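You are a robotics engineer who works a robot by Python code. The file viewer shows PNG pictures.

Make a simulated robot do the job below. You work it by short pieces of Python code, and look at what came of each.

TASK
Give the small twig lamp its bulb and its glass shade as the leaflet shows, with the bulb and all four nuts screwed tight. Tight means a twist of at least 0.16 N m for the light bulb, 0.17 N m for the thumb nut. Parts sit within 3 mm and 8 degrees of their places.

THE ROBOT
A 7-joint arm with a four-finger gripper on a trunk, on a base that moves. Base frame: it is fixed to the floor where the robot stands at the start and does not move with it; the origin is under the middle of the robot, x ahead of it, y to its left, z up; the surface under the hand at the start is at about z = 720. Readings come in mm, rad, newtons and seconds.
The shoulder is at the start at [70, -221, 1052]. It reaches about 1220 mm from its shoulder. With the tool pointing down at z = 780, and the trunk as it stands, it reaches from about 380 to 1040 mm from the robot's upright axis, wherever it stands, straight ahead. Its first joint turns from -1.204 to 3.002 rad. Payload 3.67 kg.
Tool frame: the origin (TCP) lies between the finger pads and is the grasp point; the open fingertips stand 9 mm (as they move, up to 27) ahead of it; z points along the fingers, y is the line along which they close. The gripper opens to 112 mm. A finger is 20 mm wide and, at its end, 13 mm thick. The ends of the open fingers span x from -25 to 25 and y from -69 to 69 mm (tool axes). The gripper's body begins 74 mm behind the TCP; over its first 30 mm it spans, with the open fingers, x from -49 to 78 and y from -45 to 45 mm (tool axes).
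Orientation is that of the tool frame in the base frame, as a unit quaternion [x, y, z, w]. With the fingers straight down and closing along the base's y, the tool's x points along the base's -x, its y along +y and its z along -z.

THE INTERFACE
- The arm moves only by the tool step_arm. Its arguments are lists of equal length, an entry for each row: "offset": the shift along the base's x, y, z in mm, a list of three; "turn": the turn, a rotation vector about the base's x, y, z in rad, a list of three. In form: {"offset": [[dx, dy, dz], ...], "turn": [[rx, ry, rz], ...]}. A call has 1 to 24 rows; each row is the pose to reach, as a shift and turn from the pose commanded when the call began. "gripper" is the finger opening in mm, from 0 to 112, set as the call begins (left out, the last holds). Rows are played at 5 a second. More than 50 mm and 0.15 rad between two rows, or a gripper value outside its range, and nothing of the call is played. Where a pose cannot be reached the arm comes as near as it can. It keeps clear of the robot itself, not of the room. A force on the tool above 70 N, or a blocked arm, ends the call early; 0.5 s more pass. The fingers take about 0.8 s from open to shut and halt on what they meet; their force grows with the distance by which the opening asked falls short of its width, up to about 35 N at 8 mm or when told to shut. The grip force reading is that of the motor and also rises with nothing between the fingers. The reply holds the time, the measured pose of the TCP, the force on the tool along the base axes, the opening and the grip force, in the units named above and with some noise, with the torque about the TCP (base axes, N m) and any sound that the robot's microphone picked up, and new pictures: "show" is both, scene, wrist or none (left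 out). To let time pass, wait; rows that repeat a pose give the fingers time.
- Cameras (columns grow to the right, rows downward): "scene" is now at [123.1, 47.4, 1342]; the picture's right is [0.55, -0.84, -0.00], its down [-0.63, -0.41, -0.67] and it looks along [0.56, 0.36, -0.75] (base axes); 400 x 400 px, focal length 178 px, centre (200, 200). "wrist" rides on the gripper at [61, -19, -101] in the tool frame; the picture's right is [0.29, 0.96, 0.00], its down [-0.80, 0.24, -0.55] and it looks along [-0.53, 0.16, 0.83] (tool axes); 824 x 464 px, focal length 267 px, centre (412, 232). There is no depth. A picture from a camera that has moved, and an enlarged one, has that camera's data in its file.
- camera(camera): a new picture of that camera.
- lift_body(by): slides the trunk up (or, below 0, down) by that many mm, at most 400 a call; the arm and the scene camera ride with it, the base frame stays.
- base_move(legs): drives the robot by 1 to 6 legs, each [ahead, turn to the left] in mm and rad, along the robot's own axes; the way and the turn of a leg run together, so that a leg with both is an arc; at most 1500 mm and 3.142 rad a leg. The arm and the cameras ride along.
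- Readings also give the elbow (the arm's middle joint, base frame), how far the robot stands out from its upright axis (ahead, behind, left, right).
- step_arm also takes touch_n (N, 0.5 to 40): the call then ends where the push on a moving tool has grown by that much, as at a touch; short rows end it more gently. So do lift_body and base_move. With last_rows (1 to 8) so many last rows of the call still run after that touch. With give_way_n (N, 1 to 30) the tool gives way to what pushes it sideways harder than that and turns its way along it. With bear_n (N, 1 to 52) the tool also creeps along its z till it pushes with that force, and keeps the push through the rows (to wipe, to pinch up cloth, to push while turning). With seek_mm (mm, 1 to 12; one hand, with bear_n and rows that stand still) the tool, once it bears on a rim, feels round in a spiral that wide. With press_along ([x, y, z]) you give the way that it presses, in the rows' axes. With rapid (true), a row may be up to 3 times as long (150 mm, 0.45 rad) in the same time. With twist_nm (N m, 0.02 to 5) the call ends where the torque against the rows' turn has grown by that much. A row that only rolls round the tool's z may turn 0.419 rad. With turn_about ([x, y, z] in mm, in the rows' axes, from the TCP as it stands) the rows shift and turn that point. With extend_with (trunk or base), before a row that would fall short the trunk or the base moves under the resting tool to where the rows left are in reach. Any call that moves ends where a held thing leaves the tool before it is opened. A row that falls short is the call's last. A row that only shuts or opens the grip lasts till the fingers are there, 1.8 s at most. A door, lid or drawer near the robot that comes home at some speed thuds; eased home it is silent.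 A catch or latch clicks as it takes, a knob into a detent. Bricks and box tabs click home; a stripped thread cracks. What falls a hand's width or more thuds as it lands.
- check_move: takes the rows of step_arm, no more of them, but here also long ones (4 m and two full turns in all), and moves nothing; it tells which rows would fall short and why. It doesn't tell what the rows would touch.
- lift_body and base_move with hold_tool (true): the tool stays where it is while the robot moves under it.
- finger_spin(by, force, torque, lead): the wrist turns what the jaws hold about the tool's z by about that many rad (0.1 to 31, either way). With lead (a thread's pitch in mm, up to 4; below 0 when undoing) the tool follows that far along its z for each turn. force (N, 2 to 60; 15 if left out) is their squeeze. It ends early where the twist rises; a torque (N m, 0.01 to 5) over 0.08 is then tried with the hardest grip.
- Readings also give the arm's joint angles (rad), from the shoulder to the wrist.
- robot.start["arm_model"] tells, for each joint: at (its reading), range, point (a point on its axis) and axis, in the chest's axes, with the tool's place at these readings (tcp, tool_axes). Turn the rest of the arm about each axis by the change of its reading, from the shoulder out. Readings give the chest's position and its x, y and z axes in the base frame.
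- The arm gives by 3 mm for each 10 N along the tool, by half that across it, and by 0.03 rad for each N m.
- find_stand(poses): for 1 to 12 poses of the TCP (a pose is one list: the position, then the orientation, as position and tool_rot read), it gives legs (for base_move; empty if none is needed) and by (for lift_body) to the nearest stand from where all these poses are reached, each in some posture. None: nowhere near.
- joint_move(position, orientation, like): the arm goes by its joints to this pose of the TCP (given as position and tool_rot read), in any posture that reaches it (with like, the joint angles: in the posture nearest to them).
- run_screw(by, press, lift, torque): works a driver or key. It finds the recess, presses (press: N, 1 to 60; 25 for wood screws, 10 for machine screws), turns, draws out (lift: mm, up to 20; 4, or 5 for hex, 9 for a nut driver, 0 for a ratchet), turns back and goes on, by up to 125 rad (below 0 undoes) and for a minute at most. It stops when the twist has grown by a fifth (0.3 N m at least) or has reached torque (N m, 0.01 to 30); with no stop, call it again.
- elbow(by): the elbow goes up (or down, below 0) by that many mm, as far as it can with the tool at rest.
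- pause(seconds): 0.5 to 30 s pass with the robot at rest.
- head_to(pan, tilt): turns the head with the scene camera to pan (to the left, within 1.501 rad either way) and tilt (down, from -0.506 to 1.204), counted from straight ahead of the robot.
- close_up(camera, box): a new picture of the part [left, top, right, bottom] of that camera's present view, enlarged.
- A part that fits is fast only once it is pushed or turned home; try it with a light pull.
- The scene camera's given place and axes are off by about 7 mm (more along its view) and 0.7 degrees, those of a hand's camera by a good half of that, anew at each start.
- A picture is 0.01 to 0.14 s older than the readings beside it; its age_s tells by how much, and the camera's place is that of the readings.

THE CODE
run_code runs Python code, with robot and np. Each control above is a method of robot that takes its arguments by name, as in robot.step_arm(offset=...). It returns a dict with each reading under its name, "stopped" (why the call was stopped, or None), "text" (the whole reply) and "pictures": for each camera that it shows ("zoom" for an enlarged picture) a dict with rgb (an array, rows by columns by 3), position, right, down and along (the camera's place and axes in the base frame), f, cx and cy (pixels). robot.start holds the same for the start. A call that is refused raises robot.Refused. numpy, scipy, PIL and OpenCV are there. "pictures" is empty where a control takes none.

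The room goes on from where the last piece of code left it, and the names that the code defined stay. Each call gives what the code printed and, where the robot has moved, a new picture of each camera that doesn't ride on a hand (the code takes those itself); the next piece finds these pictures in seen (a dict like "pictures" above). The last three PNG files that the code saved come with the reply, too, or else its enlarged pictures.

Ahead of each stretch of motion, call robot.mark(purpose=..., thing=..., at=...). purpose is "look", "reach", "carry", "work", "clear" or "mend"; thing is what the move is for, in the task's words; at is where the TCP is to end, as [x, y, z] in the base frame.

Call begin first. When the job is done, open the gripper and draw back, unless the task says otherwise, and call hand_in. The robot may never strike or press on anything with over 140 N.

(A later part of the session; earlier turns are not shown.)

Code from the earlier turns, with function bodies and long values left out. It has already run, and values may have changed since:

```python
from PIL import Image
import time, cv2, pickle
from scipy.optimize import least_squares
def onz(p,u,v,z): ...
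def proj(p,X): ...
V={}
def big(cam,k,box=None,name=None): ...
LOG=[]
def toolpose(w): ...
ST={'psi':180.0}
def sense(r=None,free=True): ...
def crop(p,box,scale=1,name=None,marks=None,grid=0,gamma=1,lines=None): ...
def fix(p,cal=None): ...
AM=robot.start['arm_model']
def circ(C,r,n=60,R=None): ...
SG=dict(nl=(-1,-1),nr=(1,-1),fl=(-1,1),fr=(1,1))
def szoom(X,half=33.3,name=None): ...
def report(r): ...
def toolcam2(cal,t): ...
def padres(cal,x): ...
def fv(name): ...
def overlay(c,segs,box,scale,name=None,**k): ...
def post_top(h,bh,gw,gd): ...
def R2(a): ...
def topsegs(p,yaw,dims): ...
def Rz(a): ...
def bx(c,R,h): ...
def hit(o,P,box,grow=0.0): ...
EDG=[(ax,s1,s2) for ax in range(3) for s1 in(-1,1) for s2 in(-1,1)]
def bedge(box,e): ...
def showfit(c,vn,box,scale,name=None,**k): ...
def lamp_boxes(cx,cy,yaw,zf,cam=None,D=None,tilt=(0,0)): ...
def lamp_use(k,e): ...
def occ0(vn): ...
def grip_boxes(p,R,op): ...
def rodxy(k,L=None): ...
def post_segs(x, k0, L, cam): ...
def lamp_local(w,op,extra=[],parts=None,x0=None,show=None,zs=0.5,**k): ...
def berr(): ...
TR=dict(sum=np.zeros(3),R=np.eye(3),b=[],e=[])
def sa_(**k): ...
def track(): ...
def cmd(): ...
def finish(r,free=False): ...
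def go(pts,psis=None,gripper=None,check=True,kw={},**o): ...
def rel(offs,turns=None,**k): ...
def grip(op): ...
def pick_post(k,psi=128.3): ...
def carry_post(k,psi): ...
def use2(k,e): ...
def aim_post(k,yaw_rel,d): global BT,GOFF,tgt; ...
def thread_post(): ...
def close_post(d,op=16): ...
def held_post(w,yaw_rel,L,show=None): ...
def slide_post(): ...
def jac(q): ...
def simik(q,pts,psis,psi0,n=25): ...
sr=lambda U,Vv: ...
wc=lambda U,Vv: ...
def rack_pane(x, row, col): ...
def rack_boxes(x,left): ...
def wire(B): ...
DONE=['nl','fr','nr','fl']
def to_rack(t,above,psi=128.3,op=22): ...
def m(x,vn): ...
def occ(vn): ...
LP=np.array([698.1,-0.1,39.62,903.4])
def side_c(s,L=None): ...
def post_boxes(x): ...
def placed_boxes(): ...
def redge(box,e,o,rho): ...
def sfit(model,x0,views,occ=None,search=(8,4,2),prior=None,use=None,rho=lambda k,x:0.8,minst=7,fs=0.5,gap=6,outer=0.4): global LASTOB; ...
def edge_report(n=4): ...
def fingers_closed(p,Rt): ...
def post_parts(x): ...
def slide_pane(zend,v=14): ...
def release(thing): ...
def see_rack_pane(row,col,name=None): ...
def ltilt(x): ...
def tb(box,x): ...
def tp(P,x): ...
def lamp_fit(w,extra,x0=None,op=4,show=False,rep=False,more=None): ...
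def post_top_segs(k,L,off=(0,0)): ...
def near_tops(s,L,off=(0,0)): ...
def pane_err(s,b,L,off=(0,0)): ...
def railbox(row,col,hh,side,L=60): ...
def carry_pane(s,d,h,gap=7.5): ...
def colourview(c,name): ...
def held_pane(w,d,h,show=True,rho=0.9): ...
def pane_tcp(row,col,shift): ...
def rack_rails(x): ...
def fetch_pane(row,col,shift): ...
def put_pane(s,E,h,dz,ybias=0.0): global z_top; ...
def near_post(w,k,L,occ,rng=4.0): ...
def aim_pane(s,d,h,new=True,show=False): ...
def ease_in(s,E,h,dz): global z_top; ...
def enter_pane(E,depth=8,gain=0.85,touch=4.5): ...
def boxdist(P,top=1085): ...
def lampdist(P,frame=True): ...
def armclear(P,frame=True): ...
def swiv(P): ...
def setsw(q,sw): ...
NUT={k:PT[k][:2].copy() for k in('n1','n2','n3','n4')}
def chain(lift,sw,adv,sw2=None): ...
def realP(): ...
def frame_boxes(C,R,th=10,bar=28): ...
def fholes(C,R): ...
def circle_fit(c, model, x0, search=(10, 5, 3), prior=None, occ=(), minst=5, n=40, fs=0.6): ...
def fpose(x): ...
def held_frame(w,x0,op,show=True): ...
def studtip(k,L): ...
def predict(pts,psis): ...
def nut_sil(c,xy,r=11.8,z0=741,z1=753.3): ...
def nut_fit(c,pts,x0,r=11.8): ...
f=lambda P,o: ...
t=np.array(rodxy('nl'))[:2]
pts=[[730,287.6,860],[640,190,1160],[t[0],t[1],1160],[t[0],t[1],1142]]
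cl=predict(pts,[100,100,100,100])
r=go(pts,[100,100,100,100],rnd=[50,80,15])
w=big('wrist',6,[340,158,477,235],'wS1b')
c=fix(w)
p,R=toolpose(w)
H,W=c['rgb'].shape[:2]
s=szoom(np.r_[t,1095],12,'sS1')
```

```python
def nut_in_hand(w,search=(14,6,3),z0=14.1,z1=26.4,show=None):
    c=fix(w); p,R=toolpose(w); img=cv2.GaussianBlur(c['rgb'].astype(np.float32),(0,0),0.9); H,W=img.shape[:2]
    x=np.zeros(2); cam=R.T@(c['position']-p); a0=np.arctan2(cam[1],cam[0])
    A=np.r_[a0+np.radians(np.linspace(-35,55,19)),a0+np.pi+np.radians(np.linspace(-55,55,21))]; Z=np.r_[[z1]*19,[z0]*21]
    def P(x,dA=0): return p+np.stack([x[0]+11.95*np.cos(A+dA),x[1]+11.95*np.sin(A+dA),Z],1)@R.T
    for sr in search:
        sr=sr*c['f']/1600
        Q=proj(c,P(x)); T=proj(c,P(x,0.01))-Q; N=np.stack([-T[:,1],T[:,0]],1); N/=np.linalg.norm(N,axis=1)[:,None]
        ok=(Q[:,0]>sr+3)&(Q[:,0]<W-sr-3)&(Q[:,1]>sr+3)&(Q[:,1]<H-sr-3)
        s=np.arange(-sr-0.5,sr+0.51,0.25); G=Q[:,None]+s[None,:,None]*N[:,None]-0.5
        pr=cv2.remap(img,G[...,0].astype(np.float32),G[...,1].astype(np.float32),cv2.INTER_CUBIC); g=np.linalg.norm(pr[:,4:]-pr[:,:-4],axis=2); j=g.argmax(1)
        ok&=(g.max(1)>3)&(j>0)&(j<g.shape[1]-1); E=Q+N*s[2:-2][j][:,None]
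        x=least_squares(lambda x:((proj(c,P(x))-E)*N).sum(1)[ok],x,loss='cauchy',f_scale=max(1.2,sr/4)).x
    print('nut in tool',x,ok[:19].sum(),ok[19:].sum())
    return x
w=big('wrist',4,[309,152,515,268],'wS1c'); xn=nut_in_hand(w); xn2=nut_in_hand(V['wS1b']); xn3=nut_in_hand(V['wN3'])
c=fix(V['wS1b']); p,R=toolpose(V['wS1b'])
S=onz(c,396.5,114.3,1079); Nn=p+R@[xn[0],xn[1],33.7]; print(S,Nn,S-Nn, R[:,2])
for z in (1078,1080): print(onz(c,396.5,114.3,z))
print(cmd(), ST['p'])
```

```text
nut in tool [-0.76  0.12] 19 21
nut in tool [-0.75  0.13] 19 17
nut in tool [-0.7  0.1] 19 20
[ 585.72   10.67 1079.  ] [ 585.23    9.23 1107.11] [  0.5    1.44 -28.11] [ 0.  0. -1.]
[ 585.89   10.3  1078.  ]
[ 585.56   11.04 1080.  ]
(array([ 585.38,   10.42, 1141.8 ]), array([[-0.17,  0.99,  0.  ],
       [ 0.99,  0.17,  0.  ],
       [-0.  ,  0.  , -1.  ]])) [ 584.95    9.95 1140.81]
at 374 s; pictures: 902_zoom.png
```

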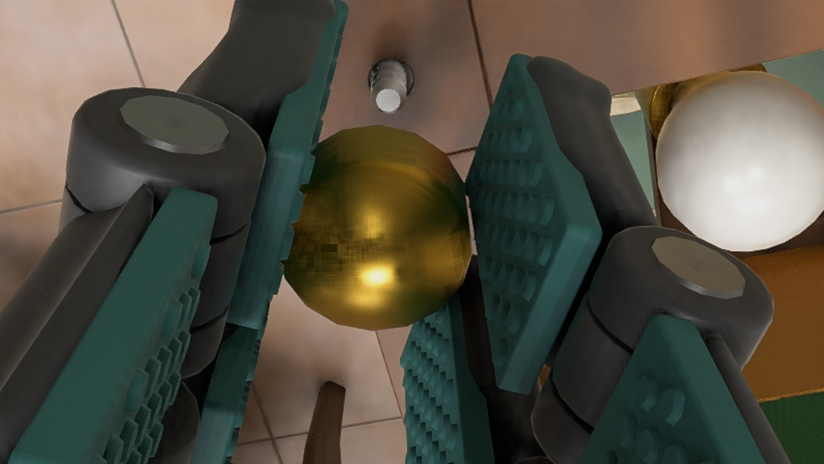

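```python
def ortho(c,C,half,z,res=6):
    n=int(2*half*res); g=(np.arange(n)+0.5)/res-half
    X=np.stack([C[0]+0*g[:,None]-g[:,None]+0*g[None,:],C[1]-g[None,:]+0*g[:,None],np.full((n,n),z)],-1)
    Q=proj(c,X.reshape(-1,3)).reshape(n,n,2)-0.5
    return cv2.remap(c['rgb'],Q[...,0].astype(np.float32),Q[...,1].astype(np.float32),cv2.INTER_CUBIC),X
def ffit(w,x0=None,op=None):
    c=fix(w); p,R=toolpose(w); op=ST['r']['opening'] if op is None else op
    x0=np.array([LP[0],LP[1],LP[2],1067.5]) if x0 is None else x0
    occ=grip_boxes(p,R,op)+[bx(p+R@[0,0,22],R,[13,13,13])]
    x=sfit(lambda x,vn:frame_boxes(np.r_[x[0],x[1],x[3]],Rz(x[2])),x0,{'w':c},occ=lambda vn:occ,search=(10,5,3),prior=lambda x:[(x[3]-1067.5)/1.0,(x[2]-LP[2])/0.7],rho=lambda k,x:0.3)
    ob,rs=LASTOB; print('frame',x,[(o[1],len(o[3]),round(float(np.median(r_)),1)) for o,r_ in zip(ob,rs)])
    return x
wa=big('wrist',3,[275,0,824,309],'wS1d'); xa=ffit(wa)
S1=S.copy()
tg=S1[:2]-(R@[xn[0],xn[1],0])[:2]; print(tg)
r=go([[tg[0],tg[1],1124],[tg[0],tg[1],1116.5]],100,vmax=20)
wb=big('wrist',3,[275,0,824,309],'wS1e'); xb=ffit(wb,xa)
c=fix(wb); p,R=toolpose(wb); Sb=S1[:2]+xb[:2]-xa[:2]; Nn=p+R@[xn[0],xn[1],33.7]; print('stud',Sb,'nut',Nn,'d',Sb-Nn[:2])
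fb=frame_boxes(np.r_[xb[0],xb[1],xb[3]],Rz(xb[2]))
H,W=c['rgb'].shape[:2]
overlay(c,[bedge(b,e)[:2] for b in fb.values() for e in EDG if min((np.array(bedge(b,e)[:2])-c['position'])@c['along'])>15],[0,0,W,H],0.75,'a.png')
s=szoom(np.r_[t,1085],12,'sS1')
crop(s,[0,0,400,400],2,'b.png',grid=20,gamma=0.8)
```

```text
tile mismatch 0.40000000000009095
frame [ 698.15   -0.17   39.81 1067.11] [('barN', 2, -2.5), ('barF', 15, -0.1), ('barF', 4, 0.1), ('barF', 60, -0.0), ('barR', 12, -0.0), ('barR', 10, -0.1), ('barL', 15, 2.8), ('barL', 40, 0.1), ('barL', 25, 0.0)]
[585.48  11.4 ]
t 375.0 | p [ 586.23   12.25 1114.56] psi 100.03 tilt [ 0.02 -0.06] | rd [585.4, 11.6, 1115.1] F [-0.4, -0.2, -1.2] T [-0.03, 0.02, 0.01] open 21.9 gf 14.9
    q [ 2.6   1.2   0.27  2.42  1.56  1.14 -0.07] elbow [ 593. -424. 1540.] 
tile mismatch 0.40000000000009095
frame [ 692.42   -1.78   39.72 1073.28] [('barN', 5, 1.1), ('barF', 22, -0.2), ('barF', 16, 3.3), ('barF', 50, 0.3), ('barL', 29, -1.0), ('barL', 41, -0.4), ('barL', 31, -0.0)]
stud [579.99   9.06] nut [ 586.49   11.5  1080.86] d [-6.5  -2.43]
at 375 s; pictures: scene, a.png, b.png
```

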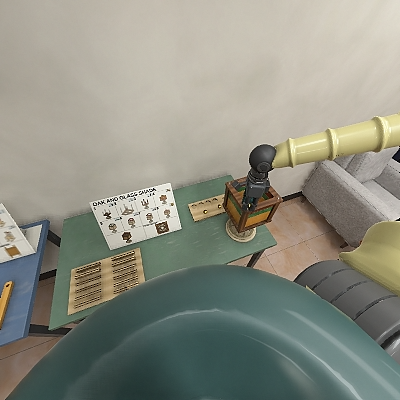

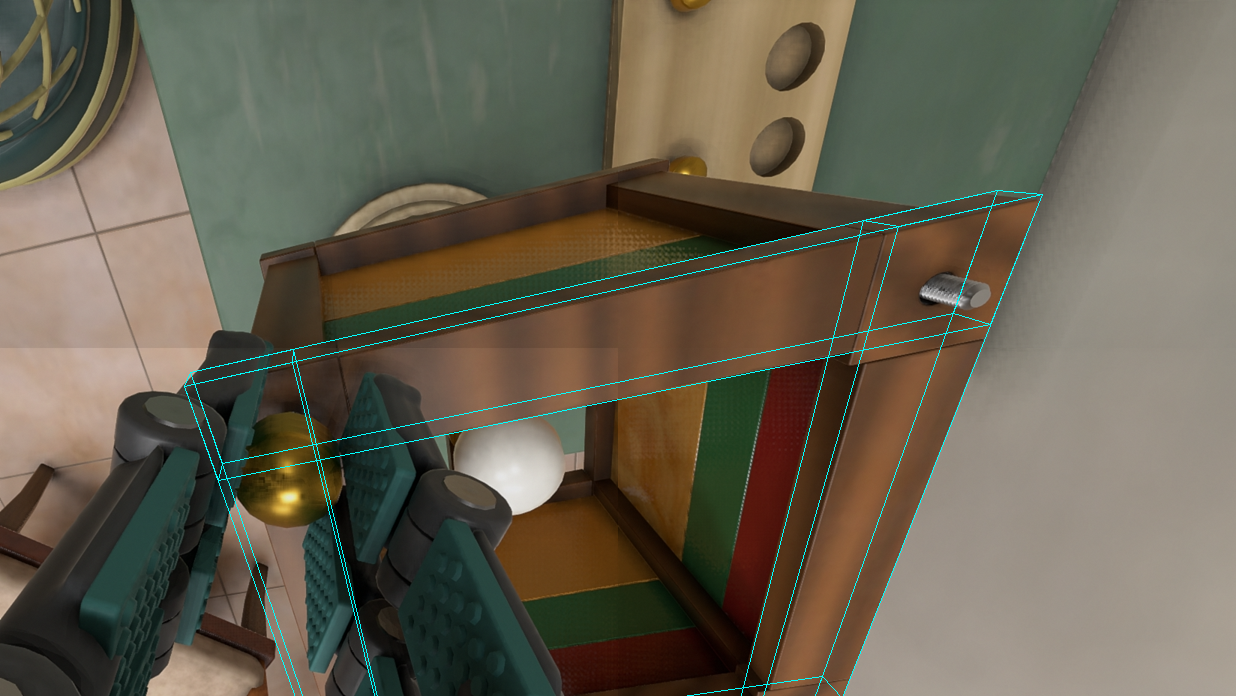

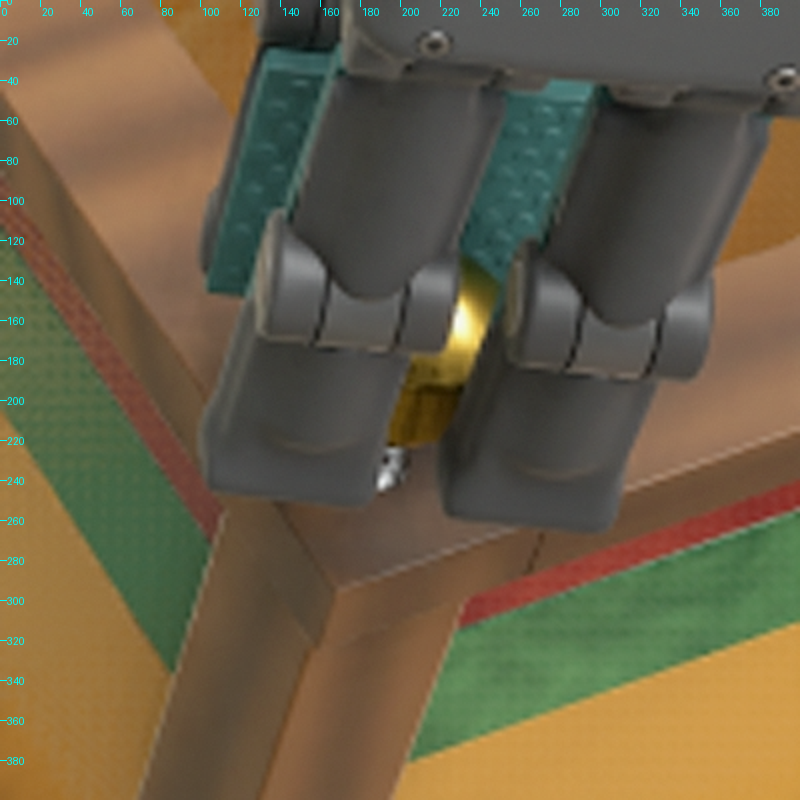

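```python
def top_pts(res=0.5):
    g=np.arange(-98,98.01,res); A,B=np.meshgrid(g,g); m=np.maximum(abs(A),abs(B))>64.5
    P=np.stack([A[m],B[m],0*A[m]],1); return P@Rz(39.8).T+[698.15,-0.15,1067.3]
def feat(w):
    if '_g' not in w:
        g=np.log(w['rgb'].astype(np.float32).mean(2)+8); w['_g']=g
    return w['_g']
def palign(wa,wb,opa,opb,near=None,rad=200,nut=True,x0=(0,0,0)):
    P=top_pts(0.6)
    if near is not None: P=P[np.hypot(*(P[:,:2]-near).T)<rad]
    ok=np.ones(len(P),bool); cs=[]
    for w,op in ((wa,opa),(wb,opb)):
        c=fix(w); p,R=toolpose(w); cs.append(c); H,W=w['rgb'].shape[:2]; Q=proj(c,P)
        ok&=((P-c['position'])@c['along']>30)&(Q[:,0]>25)&(Q[:,0]<W-25)&(Q[:,1]>25)&(Q[:,1]<H-25)
        ok&=(np.abs((Q[:,0]+412)%824-412)>16)&(np.abs((Q[:,1]+232)%464-232)>16)
        for b in grip_boxes(p,R,op)+[bx(p+R@[0,0,22],R,[13,13,13])]+[bx(np.r_[rodxy(k),1078],np.eye(3),[13,13,12] if k in DONE else [4,4,8]) for k in SG]:
            ok&=~hit(c['position'],P,(b[0],b[1],b[2]+2.5),0.0)
    P=P[ok]; x=np.array(x0,float)
    def samp(F,c,P):
        Q=proj(c,P)-0.5; from scipy.ndimage import map_coordinates as mc
        return mc(F,[Q[:,1],Q[:,0]],order=1,mode='nearest')
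    for sg in (0.8,0.4,0.25):
        F=[]
        for w,c in zip((wa,wb),cs):
            k=c['f']/np.median((P-c['position'])@c['along']); g=feat(w)
            F.append(cv2.GaussianBlur(g,(0,0),sg*k)-cv2.GaussianBlur(g,(0,0),2.2*sg*k))
        a=samp(F[0],cs[0],P)
        s=least_squares(lambda x:samp(F[1],cs[1],P+x)-a,x,diff_step=None,loss='soft_l1',f_scale=0.02,jac=lambda x:np.stack([(samp(F[1],cs[1],P+x+d)-samp(F[1],cs[1],P+x-d))/0.2 for d in 0.1*np.eye(3)],1)); x=s.x
    print('align',x,'n',len(P),'corr %.2f'%np.corrcoef(a,samp(F[1],cs[1],P+x))[0,1]); return x
DONE=set()
d=palign(wa,wb,22,22); d2=palign(wa,wb,22,22,near=t,rad=70)
p,R=toolpose(wb); Nn=p+R@[xn[0],xn[1],33.7]; print(S1+d-Nn, S1+d2-Nn, cmd()[0],p)
```

```text
align [ 0.74  0.87 -0.11] n 17909 corr 0.91
align [ 1.64 -0.1  -4.19] n 1531 corr 0.75
[-0.03  0.05 -1.96] [ 0.88 -0.93 -6.05] [ 585.59   11.52 1116.22] [ 586.23   12.25 1114.56]
at 375 s; pictures: none, as the robot has not moved
```

```python
r=rel([[0,0,-1.5*i] for i in range(1,10)],touch_n=2.5)
print(r['text'])
wc=big('wrist',3,[275,0,824,309],'wS1f'); d=palign(wa,wc,22,22); xn=nut_in_hand(wc)
p,R=toolpose(wc); Nn=p+R@[xn[0],xn[1],33.7]; print('stud tip - nut bottom',S1+d-Nn)
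s=szoom(np.r_[t,1085],12,'sS1')
crop(s,[0,0,400,400],2,'b.png',grid=20,gamma=0.8)
```

```text
t 377.6 | p [ 584.96   10.86 1100.96] psi 99.98 tilt [ 0.06 -0.05] | rd [586.2, 11.5, 1103.7] F [2.6, 0.1, -1.4] T [-0.06, -0.06, 0.03] open 21.9 gf 14.7
    q [ 2.57  1.19  0.27  2.42  1.53  1.11 -0.06] elbow [ 599. -417. 1537.] ["stopped in row 9: the force on the tool changed by as much as was asked; the commanded pose now lies on the row's line, as far along as the tool got"]
clock: 377.6
position: [586.2, 11.5, 1103.7]
tool_rot: [0.643, 0.766, 0.001, 0.001]
ft_force: [2.6, 0.1, -1.4]
ft_torque: [-0.06, -0.06, 0.03]
opening: 21.9
grasp_force: 14.7
joint angles: [2.567, 1.189, 0.267, 2.421, 1.532, 1.112, -0.056]
elbow: [598.7, -417.2, 1537.3]
joints allow a turn about the tool's z of: [2.967, -2.793]
trunk travel left (down, up): [-837.0, 3.0]
robot x, y, heading: [4.1, -1.7, 0.673]
stands out: [530.0, 280.0, 300.0, 798.0]
chest position: [1.8, 0.1, 1388.0]
chest axes: [[0.7836, 0.6213, -0.0003], [-0.6213, 0.7836, 0.0009], [0.0008, -0.0005, 1.0]]
head pan, tilt: [-0.351, 0.899]
stopped in row 9: the force on the tool changed by as much as was asked; the commanded pose now lies on the row's line, as far along as the tool got
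tile mismatch 0.40000000000009095
align [-0.8  -0.23 -0.97] n 16937 corr 0.90
nut in tool [-0.57  0.12] 19 21
stud tip - nut bottom [-0.3   0.16 10.76]
at 378 s; pictures: scene, b.png
```

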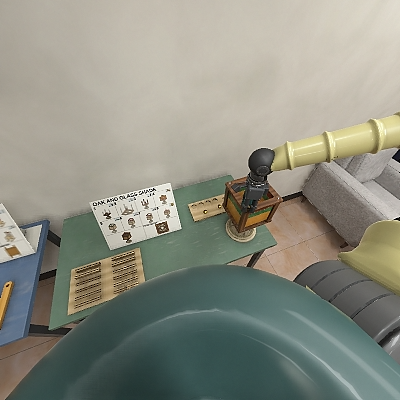

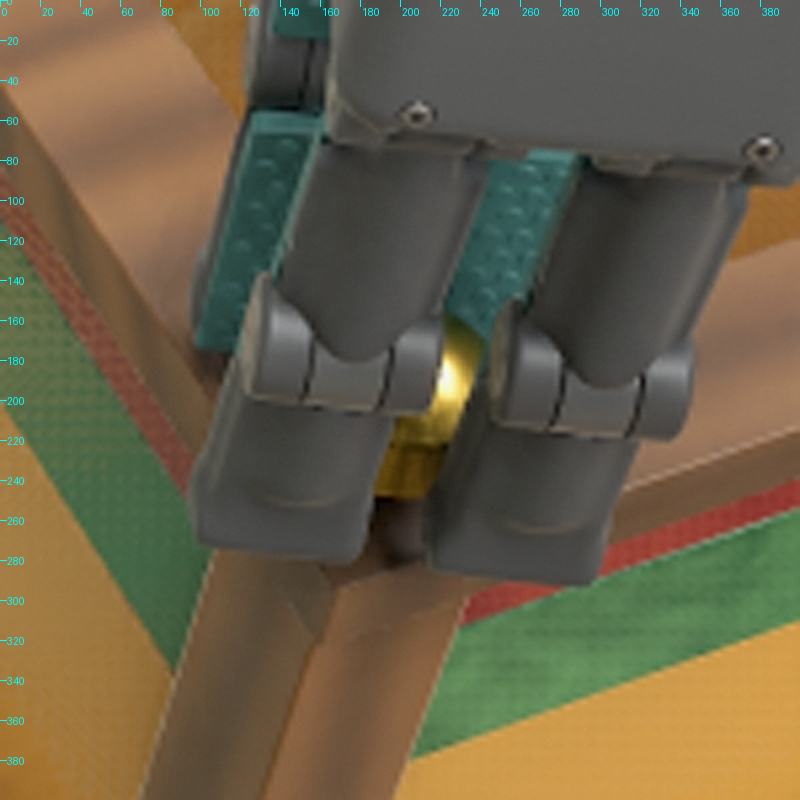

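```python
s=szoom(np.r_[NUT['n2'],745],8,'sn2')
lines=[proj(s,circ(np.r_[NUT['n2'],z],rr)) for z,rr in ((753.3,12),(741,12),(733.7,8))]
a=crop(s,[0,0,400,400],1.2,None,gamma=0.7); b=crop(s,[0,0,400,400],1.2,None,gamma=0.7,lines=lines)
M=Image.new('RGB',(960,480)); M.paste(a,(0,0)); M.paste(b,(480,0)); M.save('a.png')
pp=robot.camera(camera='scene')['pictures']['scene']
z=robot.close_up(camera='scene',box=[118,180,184,246])['pictures']['zoom']
crop(z,[0,0,400,400],2.2,'b.png')
w=robot.camera(camera='wrist')['pictures']['wrist']; crop(w,[0,0,824,464],1.5,'c.png')
```

```text
at 378 s; pictures: a.png, b.png, c.png
```

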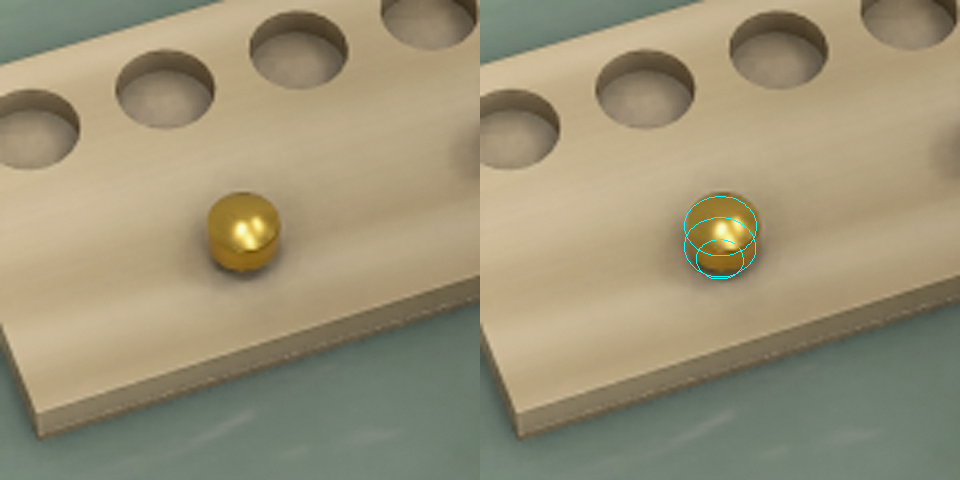

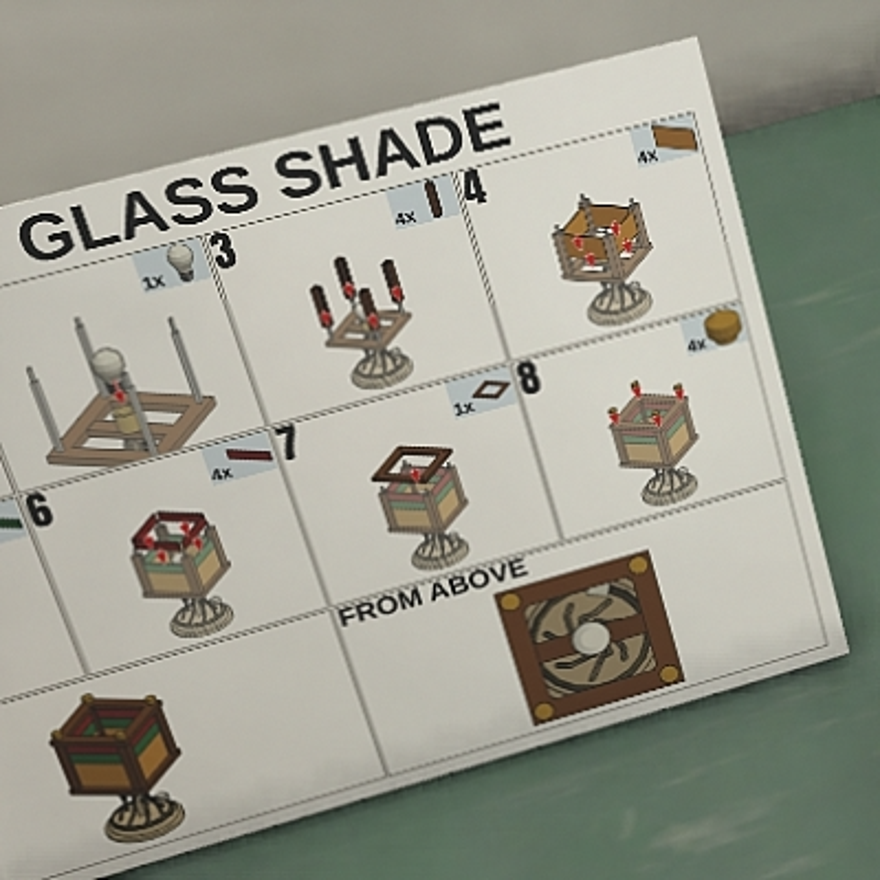

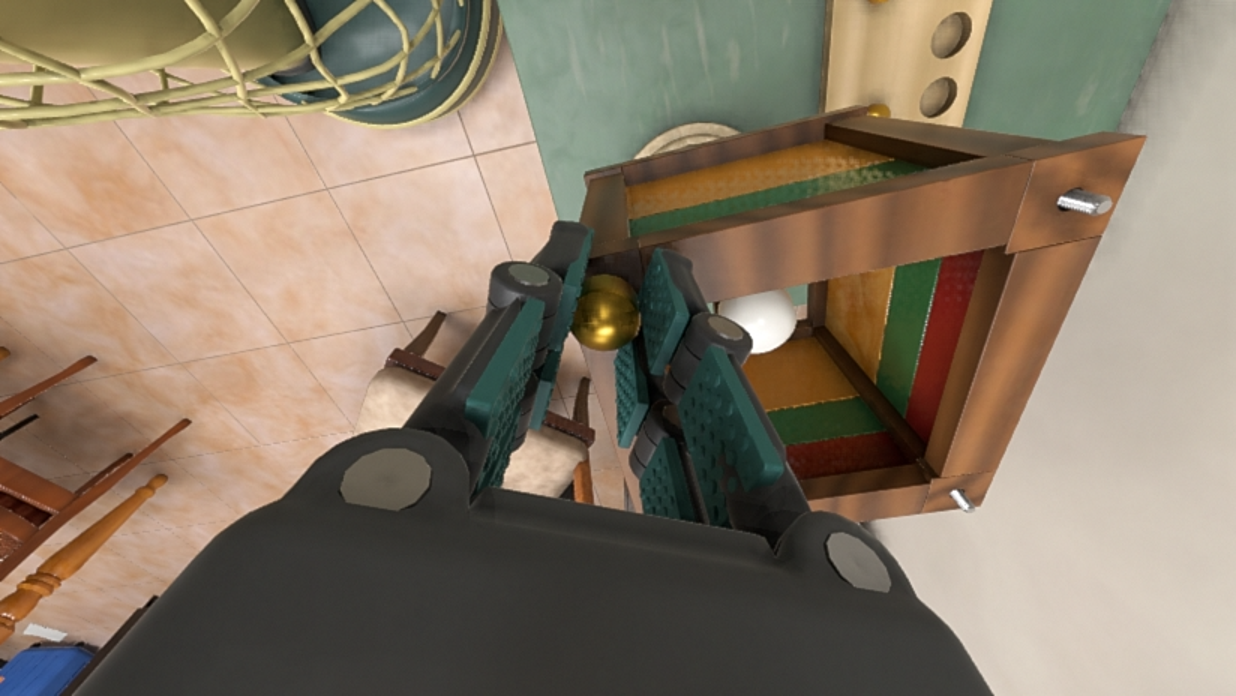

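```python
robot.mark(purpose='work',thing='thumb nut',at=[585.5,11.4,1101])
r=rel([[0,0,0]]*4,bear_n=3)
print(r['text'].split('head pan')[1])
wc=big('wrist',3,[275,0,824,309],'wS1g'); d=palign(wa,wc,22,22); xn=nut_in_hand(wc)
p,R=toolpose(wc); Nn=p+R@[xn[0],xn[1],33.7]; print('stud tip - nut bottom',S1+d-Nn)
```

```text
t 378.5 | p [ 585.     10.86 1100.97] psi 99.99 tilt [ 0.08 -0.04] | rd [586.2, 11.5, 1103.7] F [1.2, -1.2, 0.7] T [-0.05, -0.05, 0.04] open 21.9 gf 15.1
    q [ 2.57  1.19  0.27  2.42  1.53  1.11 -0.06] elbow [ 599. -417. 1537.] ['mean force: [2.58, -1.0, 2.55]']
, tilt: [-0.351, 0.899]
tile mismatch 0.40000000000009095
align [-0.78 -0.23 -0.97] n 16941 corr 0.89
nut in tool [-0.57  0.14] 19 21
stud tip - nut bottom [-0.33  0.15 10.76]
at 379 s; pictures: scene, 933_zoom.png, 934_zoom.png, 935_zoom.png
```

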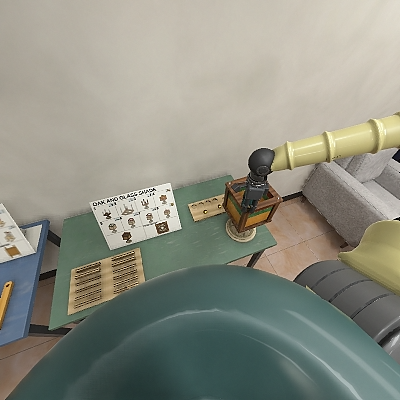

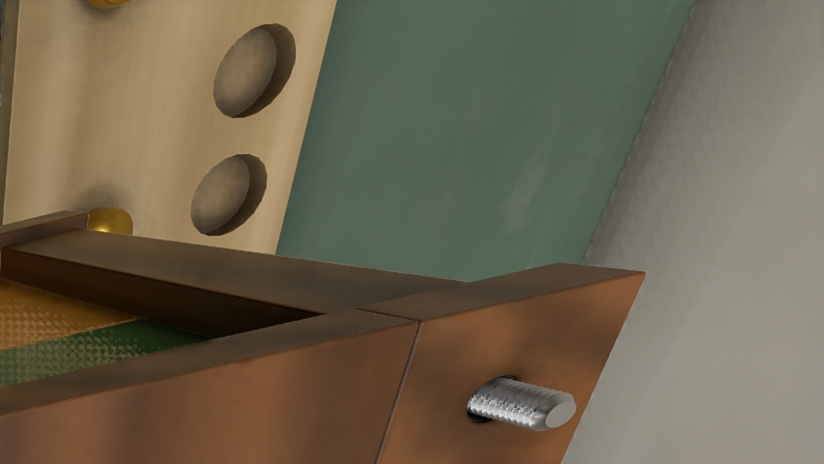

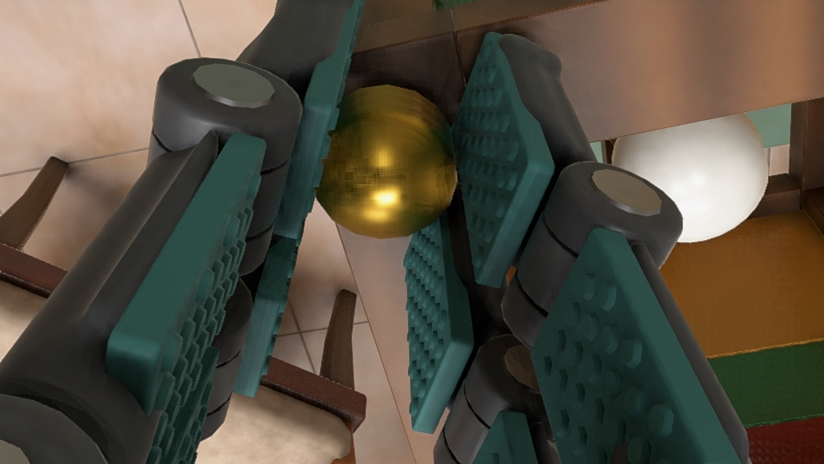

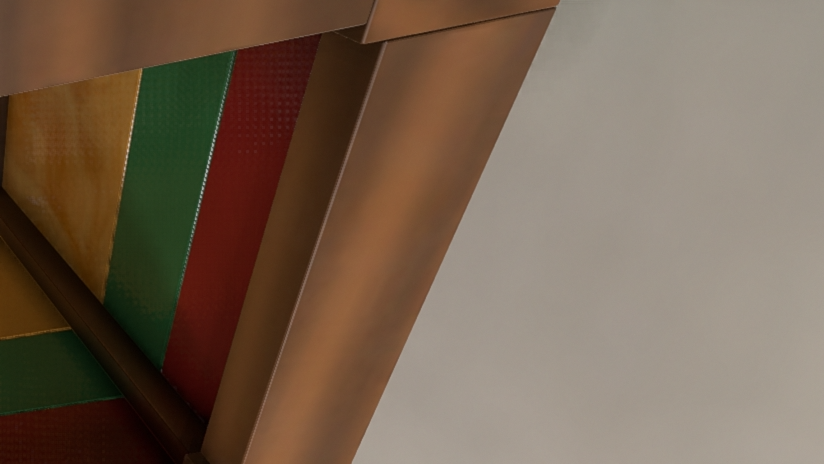

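```python
def spin(by=25,force=15,torque=0.24,lead=1.0):
    r=robot.finger_spin(by=by,force=force,torque=torque,lead=lead); LOG.append(r)
    TR['b']=[]; TR['e']=[]
    sense(r,False); track(); report(r); print(r['text'].split('head pan')[1]); return r
r=spin()
print(r['text'])
w=big('wrist',3,[275,0,824,309],'wS1h'); c=fix(w); H,W=c['rgb'].shape[:2]
crop(c,[0,0,W,H],0.75,'a.png',gamma=0.8)
s=szoom(np.r_[t,1085],12,'sS1')
crop(s,[0,0,400,400],2,'b.png',grid=20,gamma=0.8)
```

```text
t 448.9 | p [ 585.08   11.04 1098.57] psi 130.19 tilt [-0.84  0.26] | rd [585.7, 10.8, 1099.7] F [0.3, -0.1, 0.2] T [0.04, 0.0, 0.0] open 33.5 gf 0.0
    q [ 2.66  0.88  0.03  2.41  1.65  0.76 -0.61] elbow [ 589. -328. 1667.] ['mean force: [-0.42, -0.03, 0.16]', 'fingers rolled: 18.832', 'strokes: 9', 'stopped: the twist at the wrist rose to the torque asked for']
, tilt: [-0.351, 0.899]
fingers rolled: 18.832
strokes: 9
stopped: the twist at the wrist rose to the torque asked for
clock: 448.9
position: [585.7, 10.8, 1099.7]
tool_rot: [0.421, 0.907, -0.001, -0.008]
ft_force: [0.3, -0.1, 0.2]
mean force: [-0.42, -0.03, 0.16]
ft_torque: [0.04, 0.0, 0.0]
opening: 33.5
grasp_force: 0.0
joint angles: [2.656, 0.88, 0.028, 2.412, 1.651, 0.763, -0.613]
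elbow: [589.4, -327.7, 1667.3]
trunk travel left (down, up): [-837.0, 3.0]
robot x, y, heading: [4.1, -1.8, 0.673]
stands out: [536.0, 280.0, 300.0, 721.0]
chest position: [1.2, 0.2, 1388.0]
chest axes: [[0.7836, 0.6212, -0.0001], [-0.6212, 0.7836, 0.0006], [0.0004, -0.0004, 1.0]]
head pan, tilt: [-0.351, 0.899]
fingers rolled: 18.832
strokes: 9
stopped: the twist at the wrist rose to the torque asked for
tile mismatch 0.40000000000009095
at 449 s; pictures: scene, a.png, b.png
```

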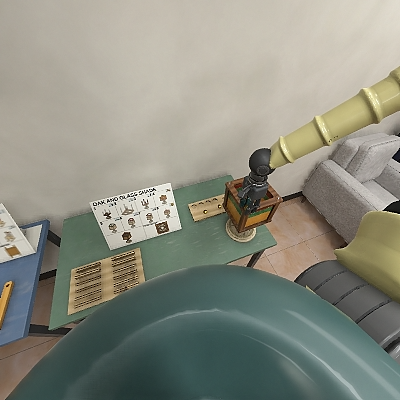

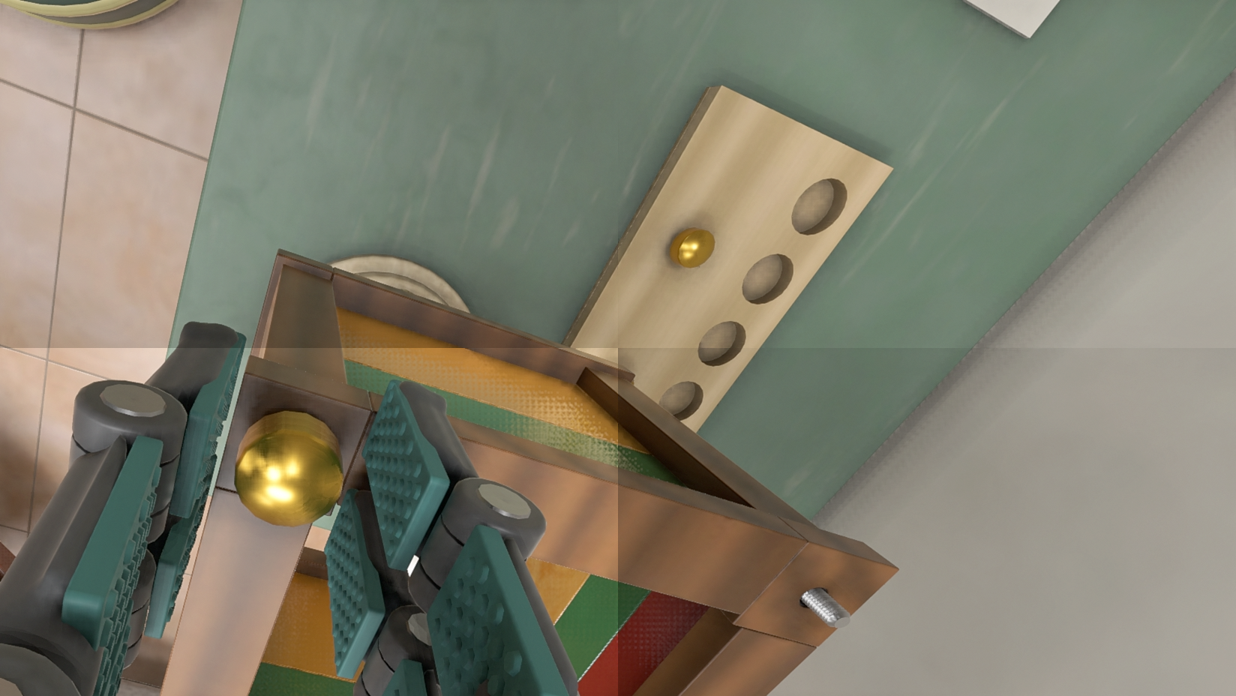

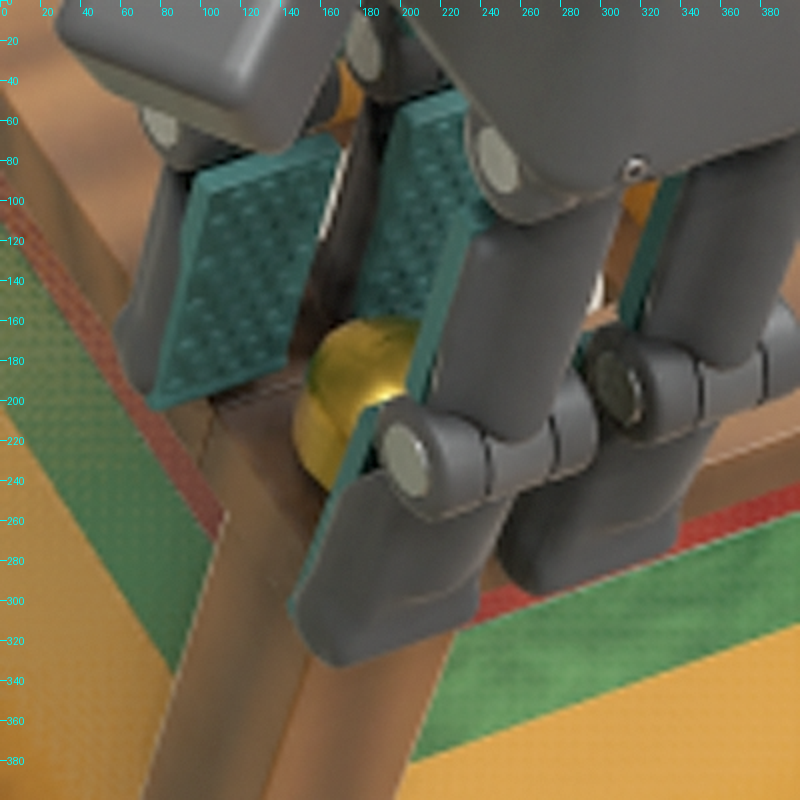

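```python
DONE.add('nl')
print(swiv(realP()))
```

```text
44.70149453632297
at 449 s; pictures: none, as the robot has not moved
```

```python
r0=ST['r']; hd=r0['robot x, y, heading'][2]; fwd=np.array([np.cos(hd),np.sin(hd),0])
def with_base(adv,dturn=0):
    r=dict(r0); r['chest position']=list(np.array(r0['chest position'])+adv*fwd); r['chest axes']=(Rz(np.degrees(dturn))@np.array(r0['chest axes']).T).T.tolist(); return r
for adv in (0,40,70,100):
    ST['r']=with_base(adv)
    for nk in ('n2','n3','n4'):
        row=[]
        for sw in (-10,0,10,20,30,45,60):
            q=simik(r0['joint angles'],[np.r_[NUT[nk],1130]],[100],ST['psi'],15)[-1][0]
            q=setsw(q,sw); o=simik(q,[np.r_[NUT[nk],767]],[100],100,10)
            Q=np.array([a for a,_ in o]); row.append('%d:%.0f(q6 %.2f,sw%.0f)'%(sw,min(armclear(P) for _,P in o),Q[:,5].min(),swiv(o[-1][1])))
        print(adv,nk,row)
ST['r']=r0
print(AM['range'])
```

```text
0 n2 ['-10:52(q6 0.22,sw-5)', '0:47(q6 0.21,sw-0)', '10:42(q6 0.22,sw5)', '20:37(q6 0.26,sw11)', '30:29(q6 0.33,sw19)', '45:9(q6 0.50,sw33)', '60:-14(q6 0.70,sw49)']
0 n3 ['-10:14(q6 0.27,sw-6)', '0:13(q6 0.25,sw-0)', '10:13(q6 0.27,sw6)', '20:12(q6 0.30,sw12)', '30:9(q6 0.37,sw19)', '45:0(q6 0.51,sw32)', '60:-12(q6 0.66,sw45)']
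0 n4 ['-10:11(q6 0.29,sw-7)', '0:9(q6 0.28,sw-0)', '10:7(q6 0.29,sw6)', '20:4(q6 0.32,sw12)', '30:0(q6 0.38,sw20)', '45:-8(q6 0.51,sw31)', '60:-19(q6 0.65,sw43)']
40 n2 ['-10:55(q6 0.14,sw-4)', '0:52(q6 0.13,sw-0)', '10:49(q6 0.14,sw4)', '20:45(q6 0.17,sw8)', '30:38(q6 0.24,sw14)', '45:18(q6 0.46,sw32)', '60:-5(q6 0.67,sw48)']
40 n3 ['-10:23(q6 0.18,sw-5)', '0:22(q6 0.17,sw-0)', '10:22(q6 0.18,sw4)', '20:21(q6 0.22,sw10)', '30:18(q6 0.28,sw16)', '45:9(q6 0.45,sw30)', '60:-4(q6 0.62,sw44)']
40 n4 ['-10:19(q6 0.21,sw-5)', '0:17(q6 0.20,sw-0)', '10:15(q6 0.21,sw5)', '20:12(q6 0.24,sw10)', '30:9(q6 0.30,sw17)', '45:-0(q6 0.45,sw29)', '60:-11(q6 0.60,sw41)']
70 n2 ['-10:57(q6 0.07,sw-2)', '0:55(q6 0.06,sw-0)', '10:54(q6 0.07,sw2)', '20:51(q6 0.09,sw5)', '30:47(q6 0.15,sw10)', '45:25(q6 0.43,sw31)', '60:1(q6 0.66,sw47)']
70 n3 ['-10:29(q6 0.12,sw-3)', '0:29(q6 0.11,sw-0)', '10:29(q6 0.12,sw3)', '20:27(q6 0.15,sw7)', '30:25(q6 0.21,sw13)', '45:15(q6 0.41,sw28)', '60:2(q6 0.60,sw42)']
70 n4 ['-10:23(q6 0.15,sw-4)', '0:22(q6 0.14,sw-0)', '10:20(q6 0.15,sw4)', '20:18(q6 0.18,sw8)', '30:15(q6 0.24,sw14)', '45:6(q6 0.41,sw27)', '60:-6(q6 0.57,sw40)']
100 n2 ['-10:59(q6 0.00,sw-0)', '0:59(q6 0.00,sw-0)', '10:59(q6 0.00,sw0)', '20:59(q6 0.00,sw0)', '30:58(q6 0.01,sw1)', '45:29(q6 0.43,sw31)', '60:8(q6 0.65,sw47)']
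100 n3 ['-10:35(q6 0.06,sw-2)', '0:35(q6 0.05,sw-0)', '10:34(q6 0.06,sw2)', '20:33(q6 0.07,sw4)', '30:32(q6 0.12,sw8)', '45:21(q6 0.38,sw27)', '60:8(q6 0.58,sw41)']
100 n4 ['-10:28(q6 0.09,sw-3)', '0:27(q6 0.08,sw-0)', '10:26(q6 0.09,sw2)', '20:24(q6 0.11,sw5)', '30:22(q6 0.16,sw10)', '45:11(q6 0.37,sw26)', '60:-0(q6 0.54,sw38)']
[[-1.15192, 2.96706], [-0.40143, 2.56563], [-2.56563, 2.56563], [0.03491, 2.51327], [-2.86234, 2.86234], [-2.00713, 2.00713], [-3.00197, 3.00197]]
at 449 s; pictures: none, as the robot has not moved
```

```python
c=fix(V['wS1h'])
for u,v in ((243/0.75,2/0.75),(180/0.75,325/0.75)):
    X=onz(c,u,v,722.8); print(X,X@fwd)
ST['r']=with_base(70)
p0=ST['p']+70*fwd
q=np.array(r0['joint angles'])
for psn in (130,100):
    o=simik(q,[np.r_[p0[:2],1150],np.r_[NUT['n2'],1150],np.r_[NUT['n2'],767]],[130,psn,psn],ST['psi'],10)
    print(psn,[round(armclear(P)) for _,P in o[::3]],round(armclear(o[-1][1])),o[-1][0],swiv(o[-1][1]),swiv(o[19][1]))
ST['r']=r0
print(r0['stands out'])
```

```text
[453.3   53.48 722.8 ] 387.80103228408353
[ 582.82 -102.63  722.8 ] 391.7618430301554
130 [201, 216, 230, 245, 239, 241, 256, 194, 105, 52] 29 [ 1.74  0.42  0.32  1.73  1.59  0.38 -0.41] 26.8871853785684 43.16113343106092
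100 [201, 216, 230, 245, 239, 241, 256, 194, 105, 54] 35 [1.76 0.35 0.24 1.73 1.67 0.3  0.1 ] 21.098208910185793 39.42784367081744
[536.0, 280.0, 300.0, 721.0]
at 449 s; pictures: none, as the robot has not moved
```

```python
p=ST['p'].copy()
robot.mark(purpose='clear',thing='thumb nut',at=[float(p[0]),float(p[1]),1150])
r=go([[p[0],p[1],1150]],130,gripper=42)
robot.mark(purpose='reach',thing='thumb nut',at=[float(NUT['n2'][0]),float(NUT['n2'][1]),767.5])
r=robot.base_move(legs=[[70,0]]); LOG.append(r); TR['b']=[]; TR['e']=[]; finish(r); print(r['robot x, y, heading'],r['stopped'],r['chest position'])
n=np.array([733.0,238.2])
pts=[[n[0]-8,n[1]+8,1150],[n[0],n[1],900],[n[0],n[1],803]]
cl=predict(pts+[[n[0],n[1],767]],[130]*4)
assert cl>20 and not r['stopped']
r=go(pts,[130]*3,rnd=[50,40])
print('clear',armclear(realP()),swiv(realP()))
w=big('wrist',4,[309,130,515,246],'wN4'); c=fix(w); H,W=c['rgb'].shape[:2]
crop(c,[0,0,W,H],1.4,'a.png',grid=50,lines=[proj(c,circ(np.r_[n,753.3],12)),proj(c,circ(np.r_[n,741],12))])
```

```text
t 449.9 | p [ 585.71   11.67 1150.18] psi 129.68 tilt [-0.31  0.04] | rd [587.0, 10.9, 1151.9] F [0.1, -0.4, -0.3] T [-0.03, -0.02, 0.0] open 41.7 gf 0.0
    q [ 2.79  0.87  0.02  2.43  1.77  0.84 -0.68] elbow [ 556. -350. 1690.] 
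t 451.5 | p [ 639.13   52.94 1152.15] psi 129.59 tilt [ 0.07 -0.16] | rd [641.6, 53.2, 1152.3] F [0.3, -0.3, -0.2] T [0.03, 0.02, -0.02] open 41.7 gf 0.1
    q [ 2.79  0.87  0.02  2.43  1.77  0.84 -0.67] elbow [ 608. -306. 1692.] 
[56.4, 41.2, 0.669] None [53.5, 42.2, 1388.3]
predicted q [ 1.73  0.42  0.33  1.72  1.61  0.39 -0.43] sw 27 clear 28 q6min 0.39 q1max 2.72
t 454.7 | p [733.49 239.69 800.13] psi 130.04 tilt [ 0.06 -0.14] | rd [735.4, 239.2, 801.0] F [1.2, 0.2, -0.7] T [-0.04, -0.04, -0.05] open 41.7 gf 0.1
    q [ 1.8   0.44  0.32  1.77  1.63  0.42 -0.45] elbow [ 749.   42. 1461.] 
clear 40.245922018841966 28.28907513215522
at 455 s; pictures: scene, a.png
```

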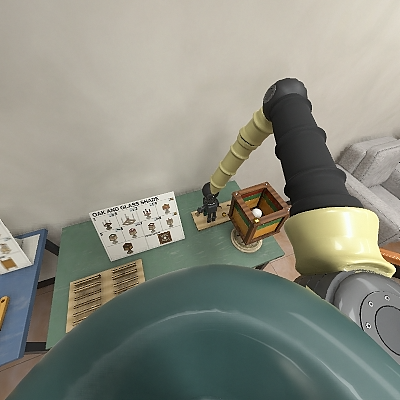

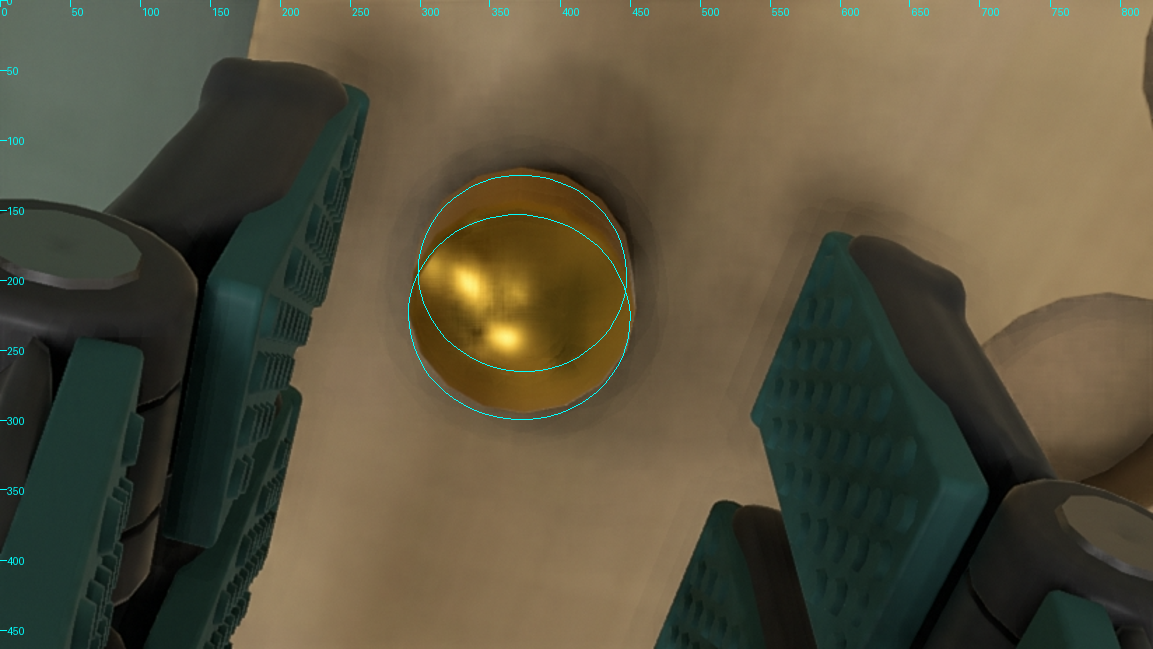

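```python
def pick_nut(w,psi):
    p,R=toolpose(w); cp,_=cmd(); z=(p[2]+cp[2])/2
    x=nut_in_hand(w,search=(24,10,4),z0=z-753.3,z1=z-741)
    tg=cp[:2]+(R@[x[0]+0.3,x[1],0])[:2]; print('target',tg,cp)
    r=go([[tg[0],tg[1],785],[tg[0],tg[1],767.7]],psi,vmax=25)
    w=big('wrist',4,[309,152,515,268]); x=nut_in_hand(w,search=(24,10,4)); print('clear',armclear(realP()))
    if np.hypot(*x)>2.5: print('off centre'); return None
    r=grip(17); w=big('wrist',4,[309,152,515,268],'wNg'); x=nut_in_hand(w); c=fix(w); p,R=toolpose(w)
    crop(c,[150,0,650,464],1.5,'a.png',lines=[proj(c,circ(p+R@[x[0],x[1],14.1],12,R=R)),proj(c,circ(p+R@[x[0],x[1],26.4],12,R=R))])
    return x
xn=pick_nut(V['wN4'],130)
```

```text
nut in tool [-0.08 -1.11] 19 21
target [732.25 238.4 ] [733.25 238.94 801.57]
t 455.5 | p [731.82 239.16 767.44] psi 130.13 tilt [ 0.11 -0.1 ] | rd [733.8, 238.0, 767.8] F [0.2, 0.6, -0.8] T [-0.01, -0.01, -0.02] open 41.7 gf 0.0
    q [ 1.74  0.42  0.33  1.72  1.6   0.39 -0.42] elbow [ 742.   51. 1435.] 
nut in tool [-1.61  0.53] 19 21
clear 29.963155315357
t 456.5 | p [731.99 239.65 767.03] psi 130.11 tilt [ 0.09 -0.09] | rd [734.0, 238.5, 767.4] F [-0.2, -0.7, 0.3] T [-0.02, -0.01, -0.01] open 21.9 gf 16.8
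    q [ 1.74  0.42  0.33  1.72  1.6   0.39 -0.42] elbow [ 742.   51. 1435.] ['mean force: [-0.06, -0.25, 0.27]']
nut in tool [-1.36  0.2 ] 19 21
at 457 s; pictures: scene, a.png
```

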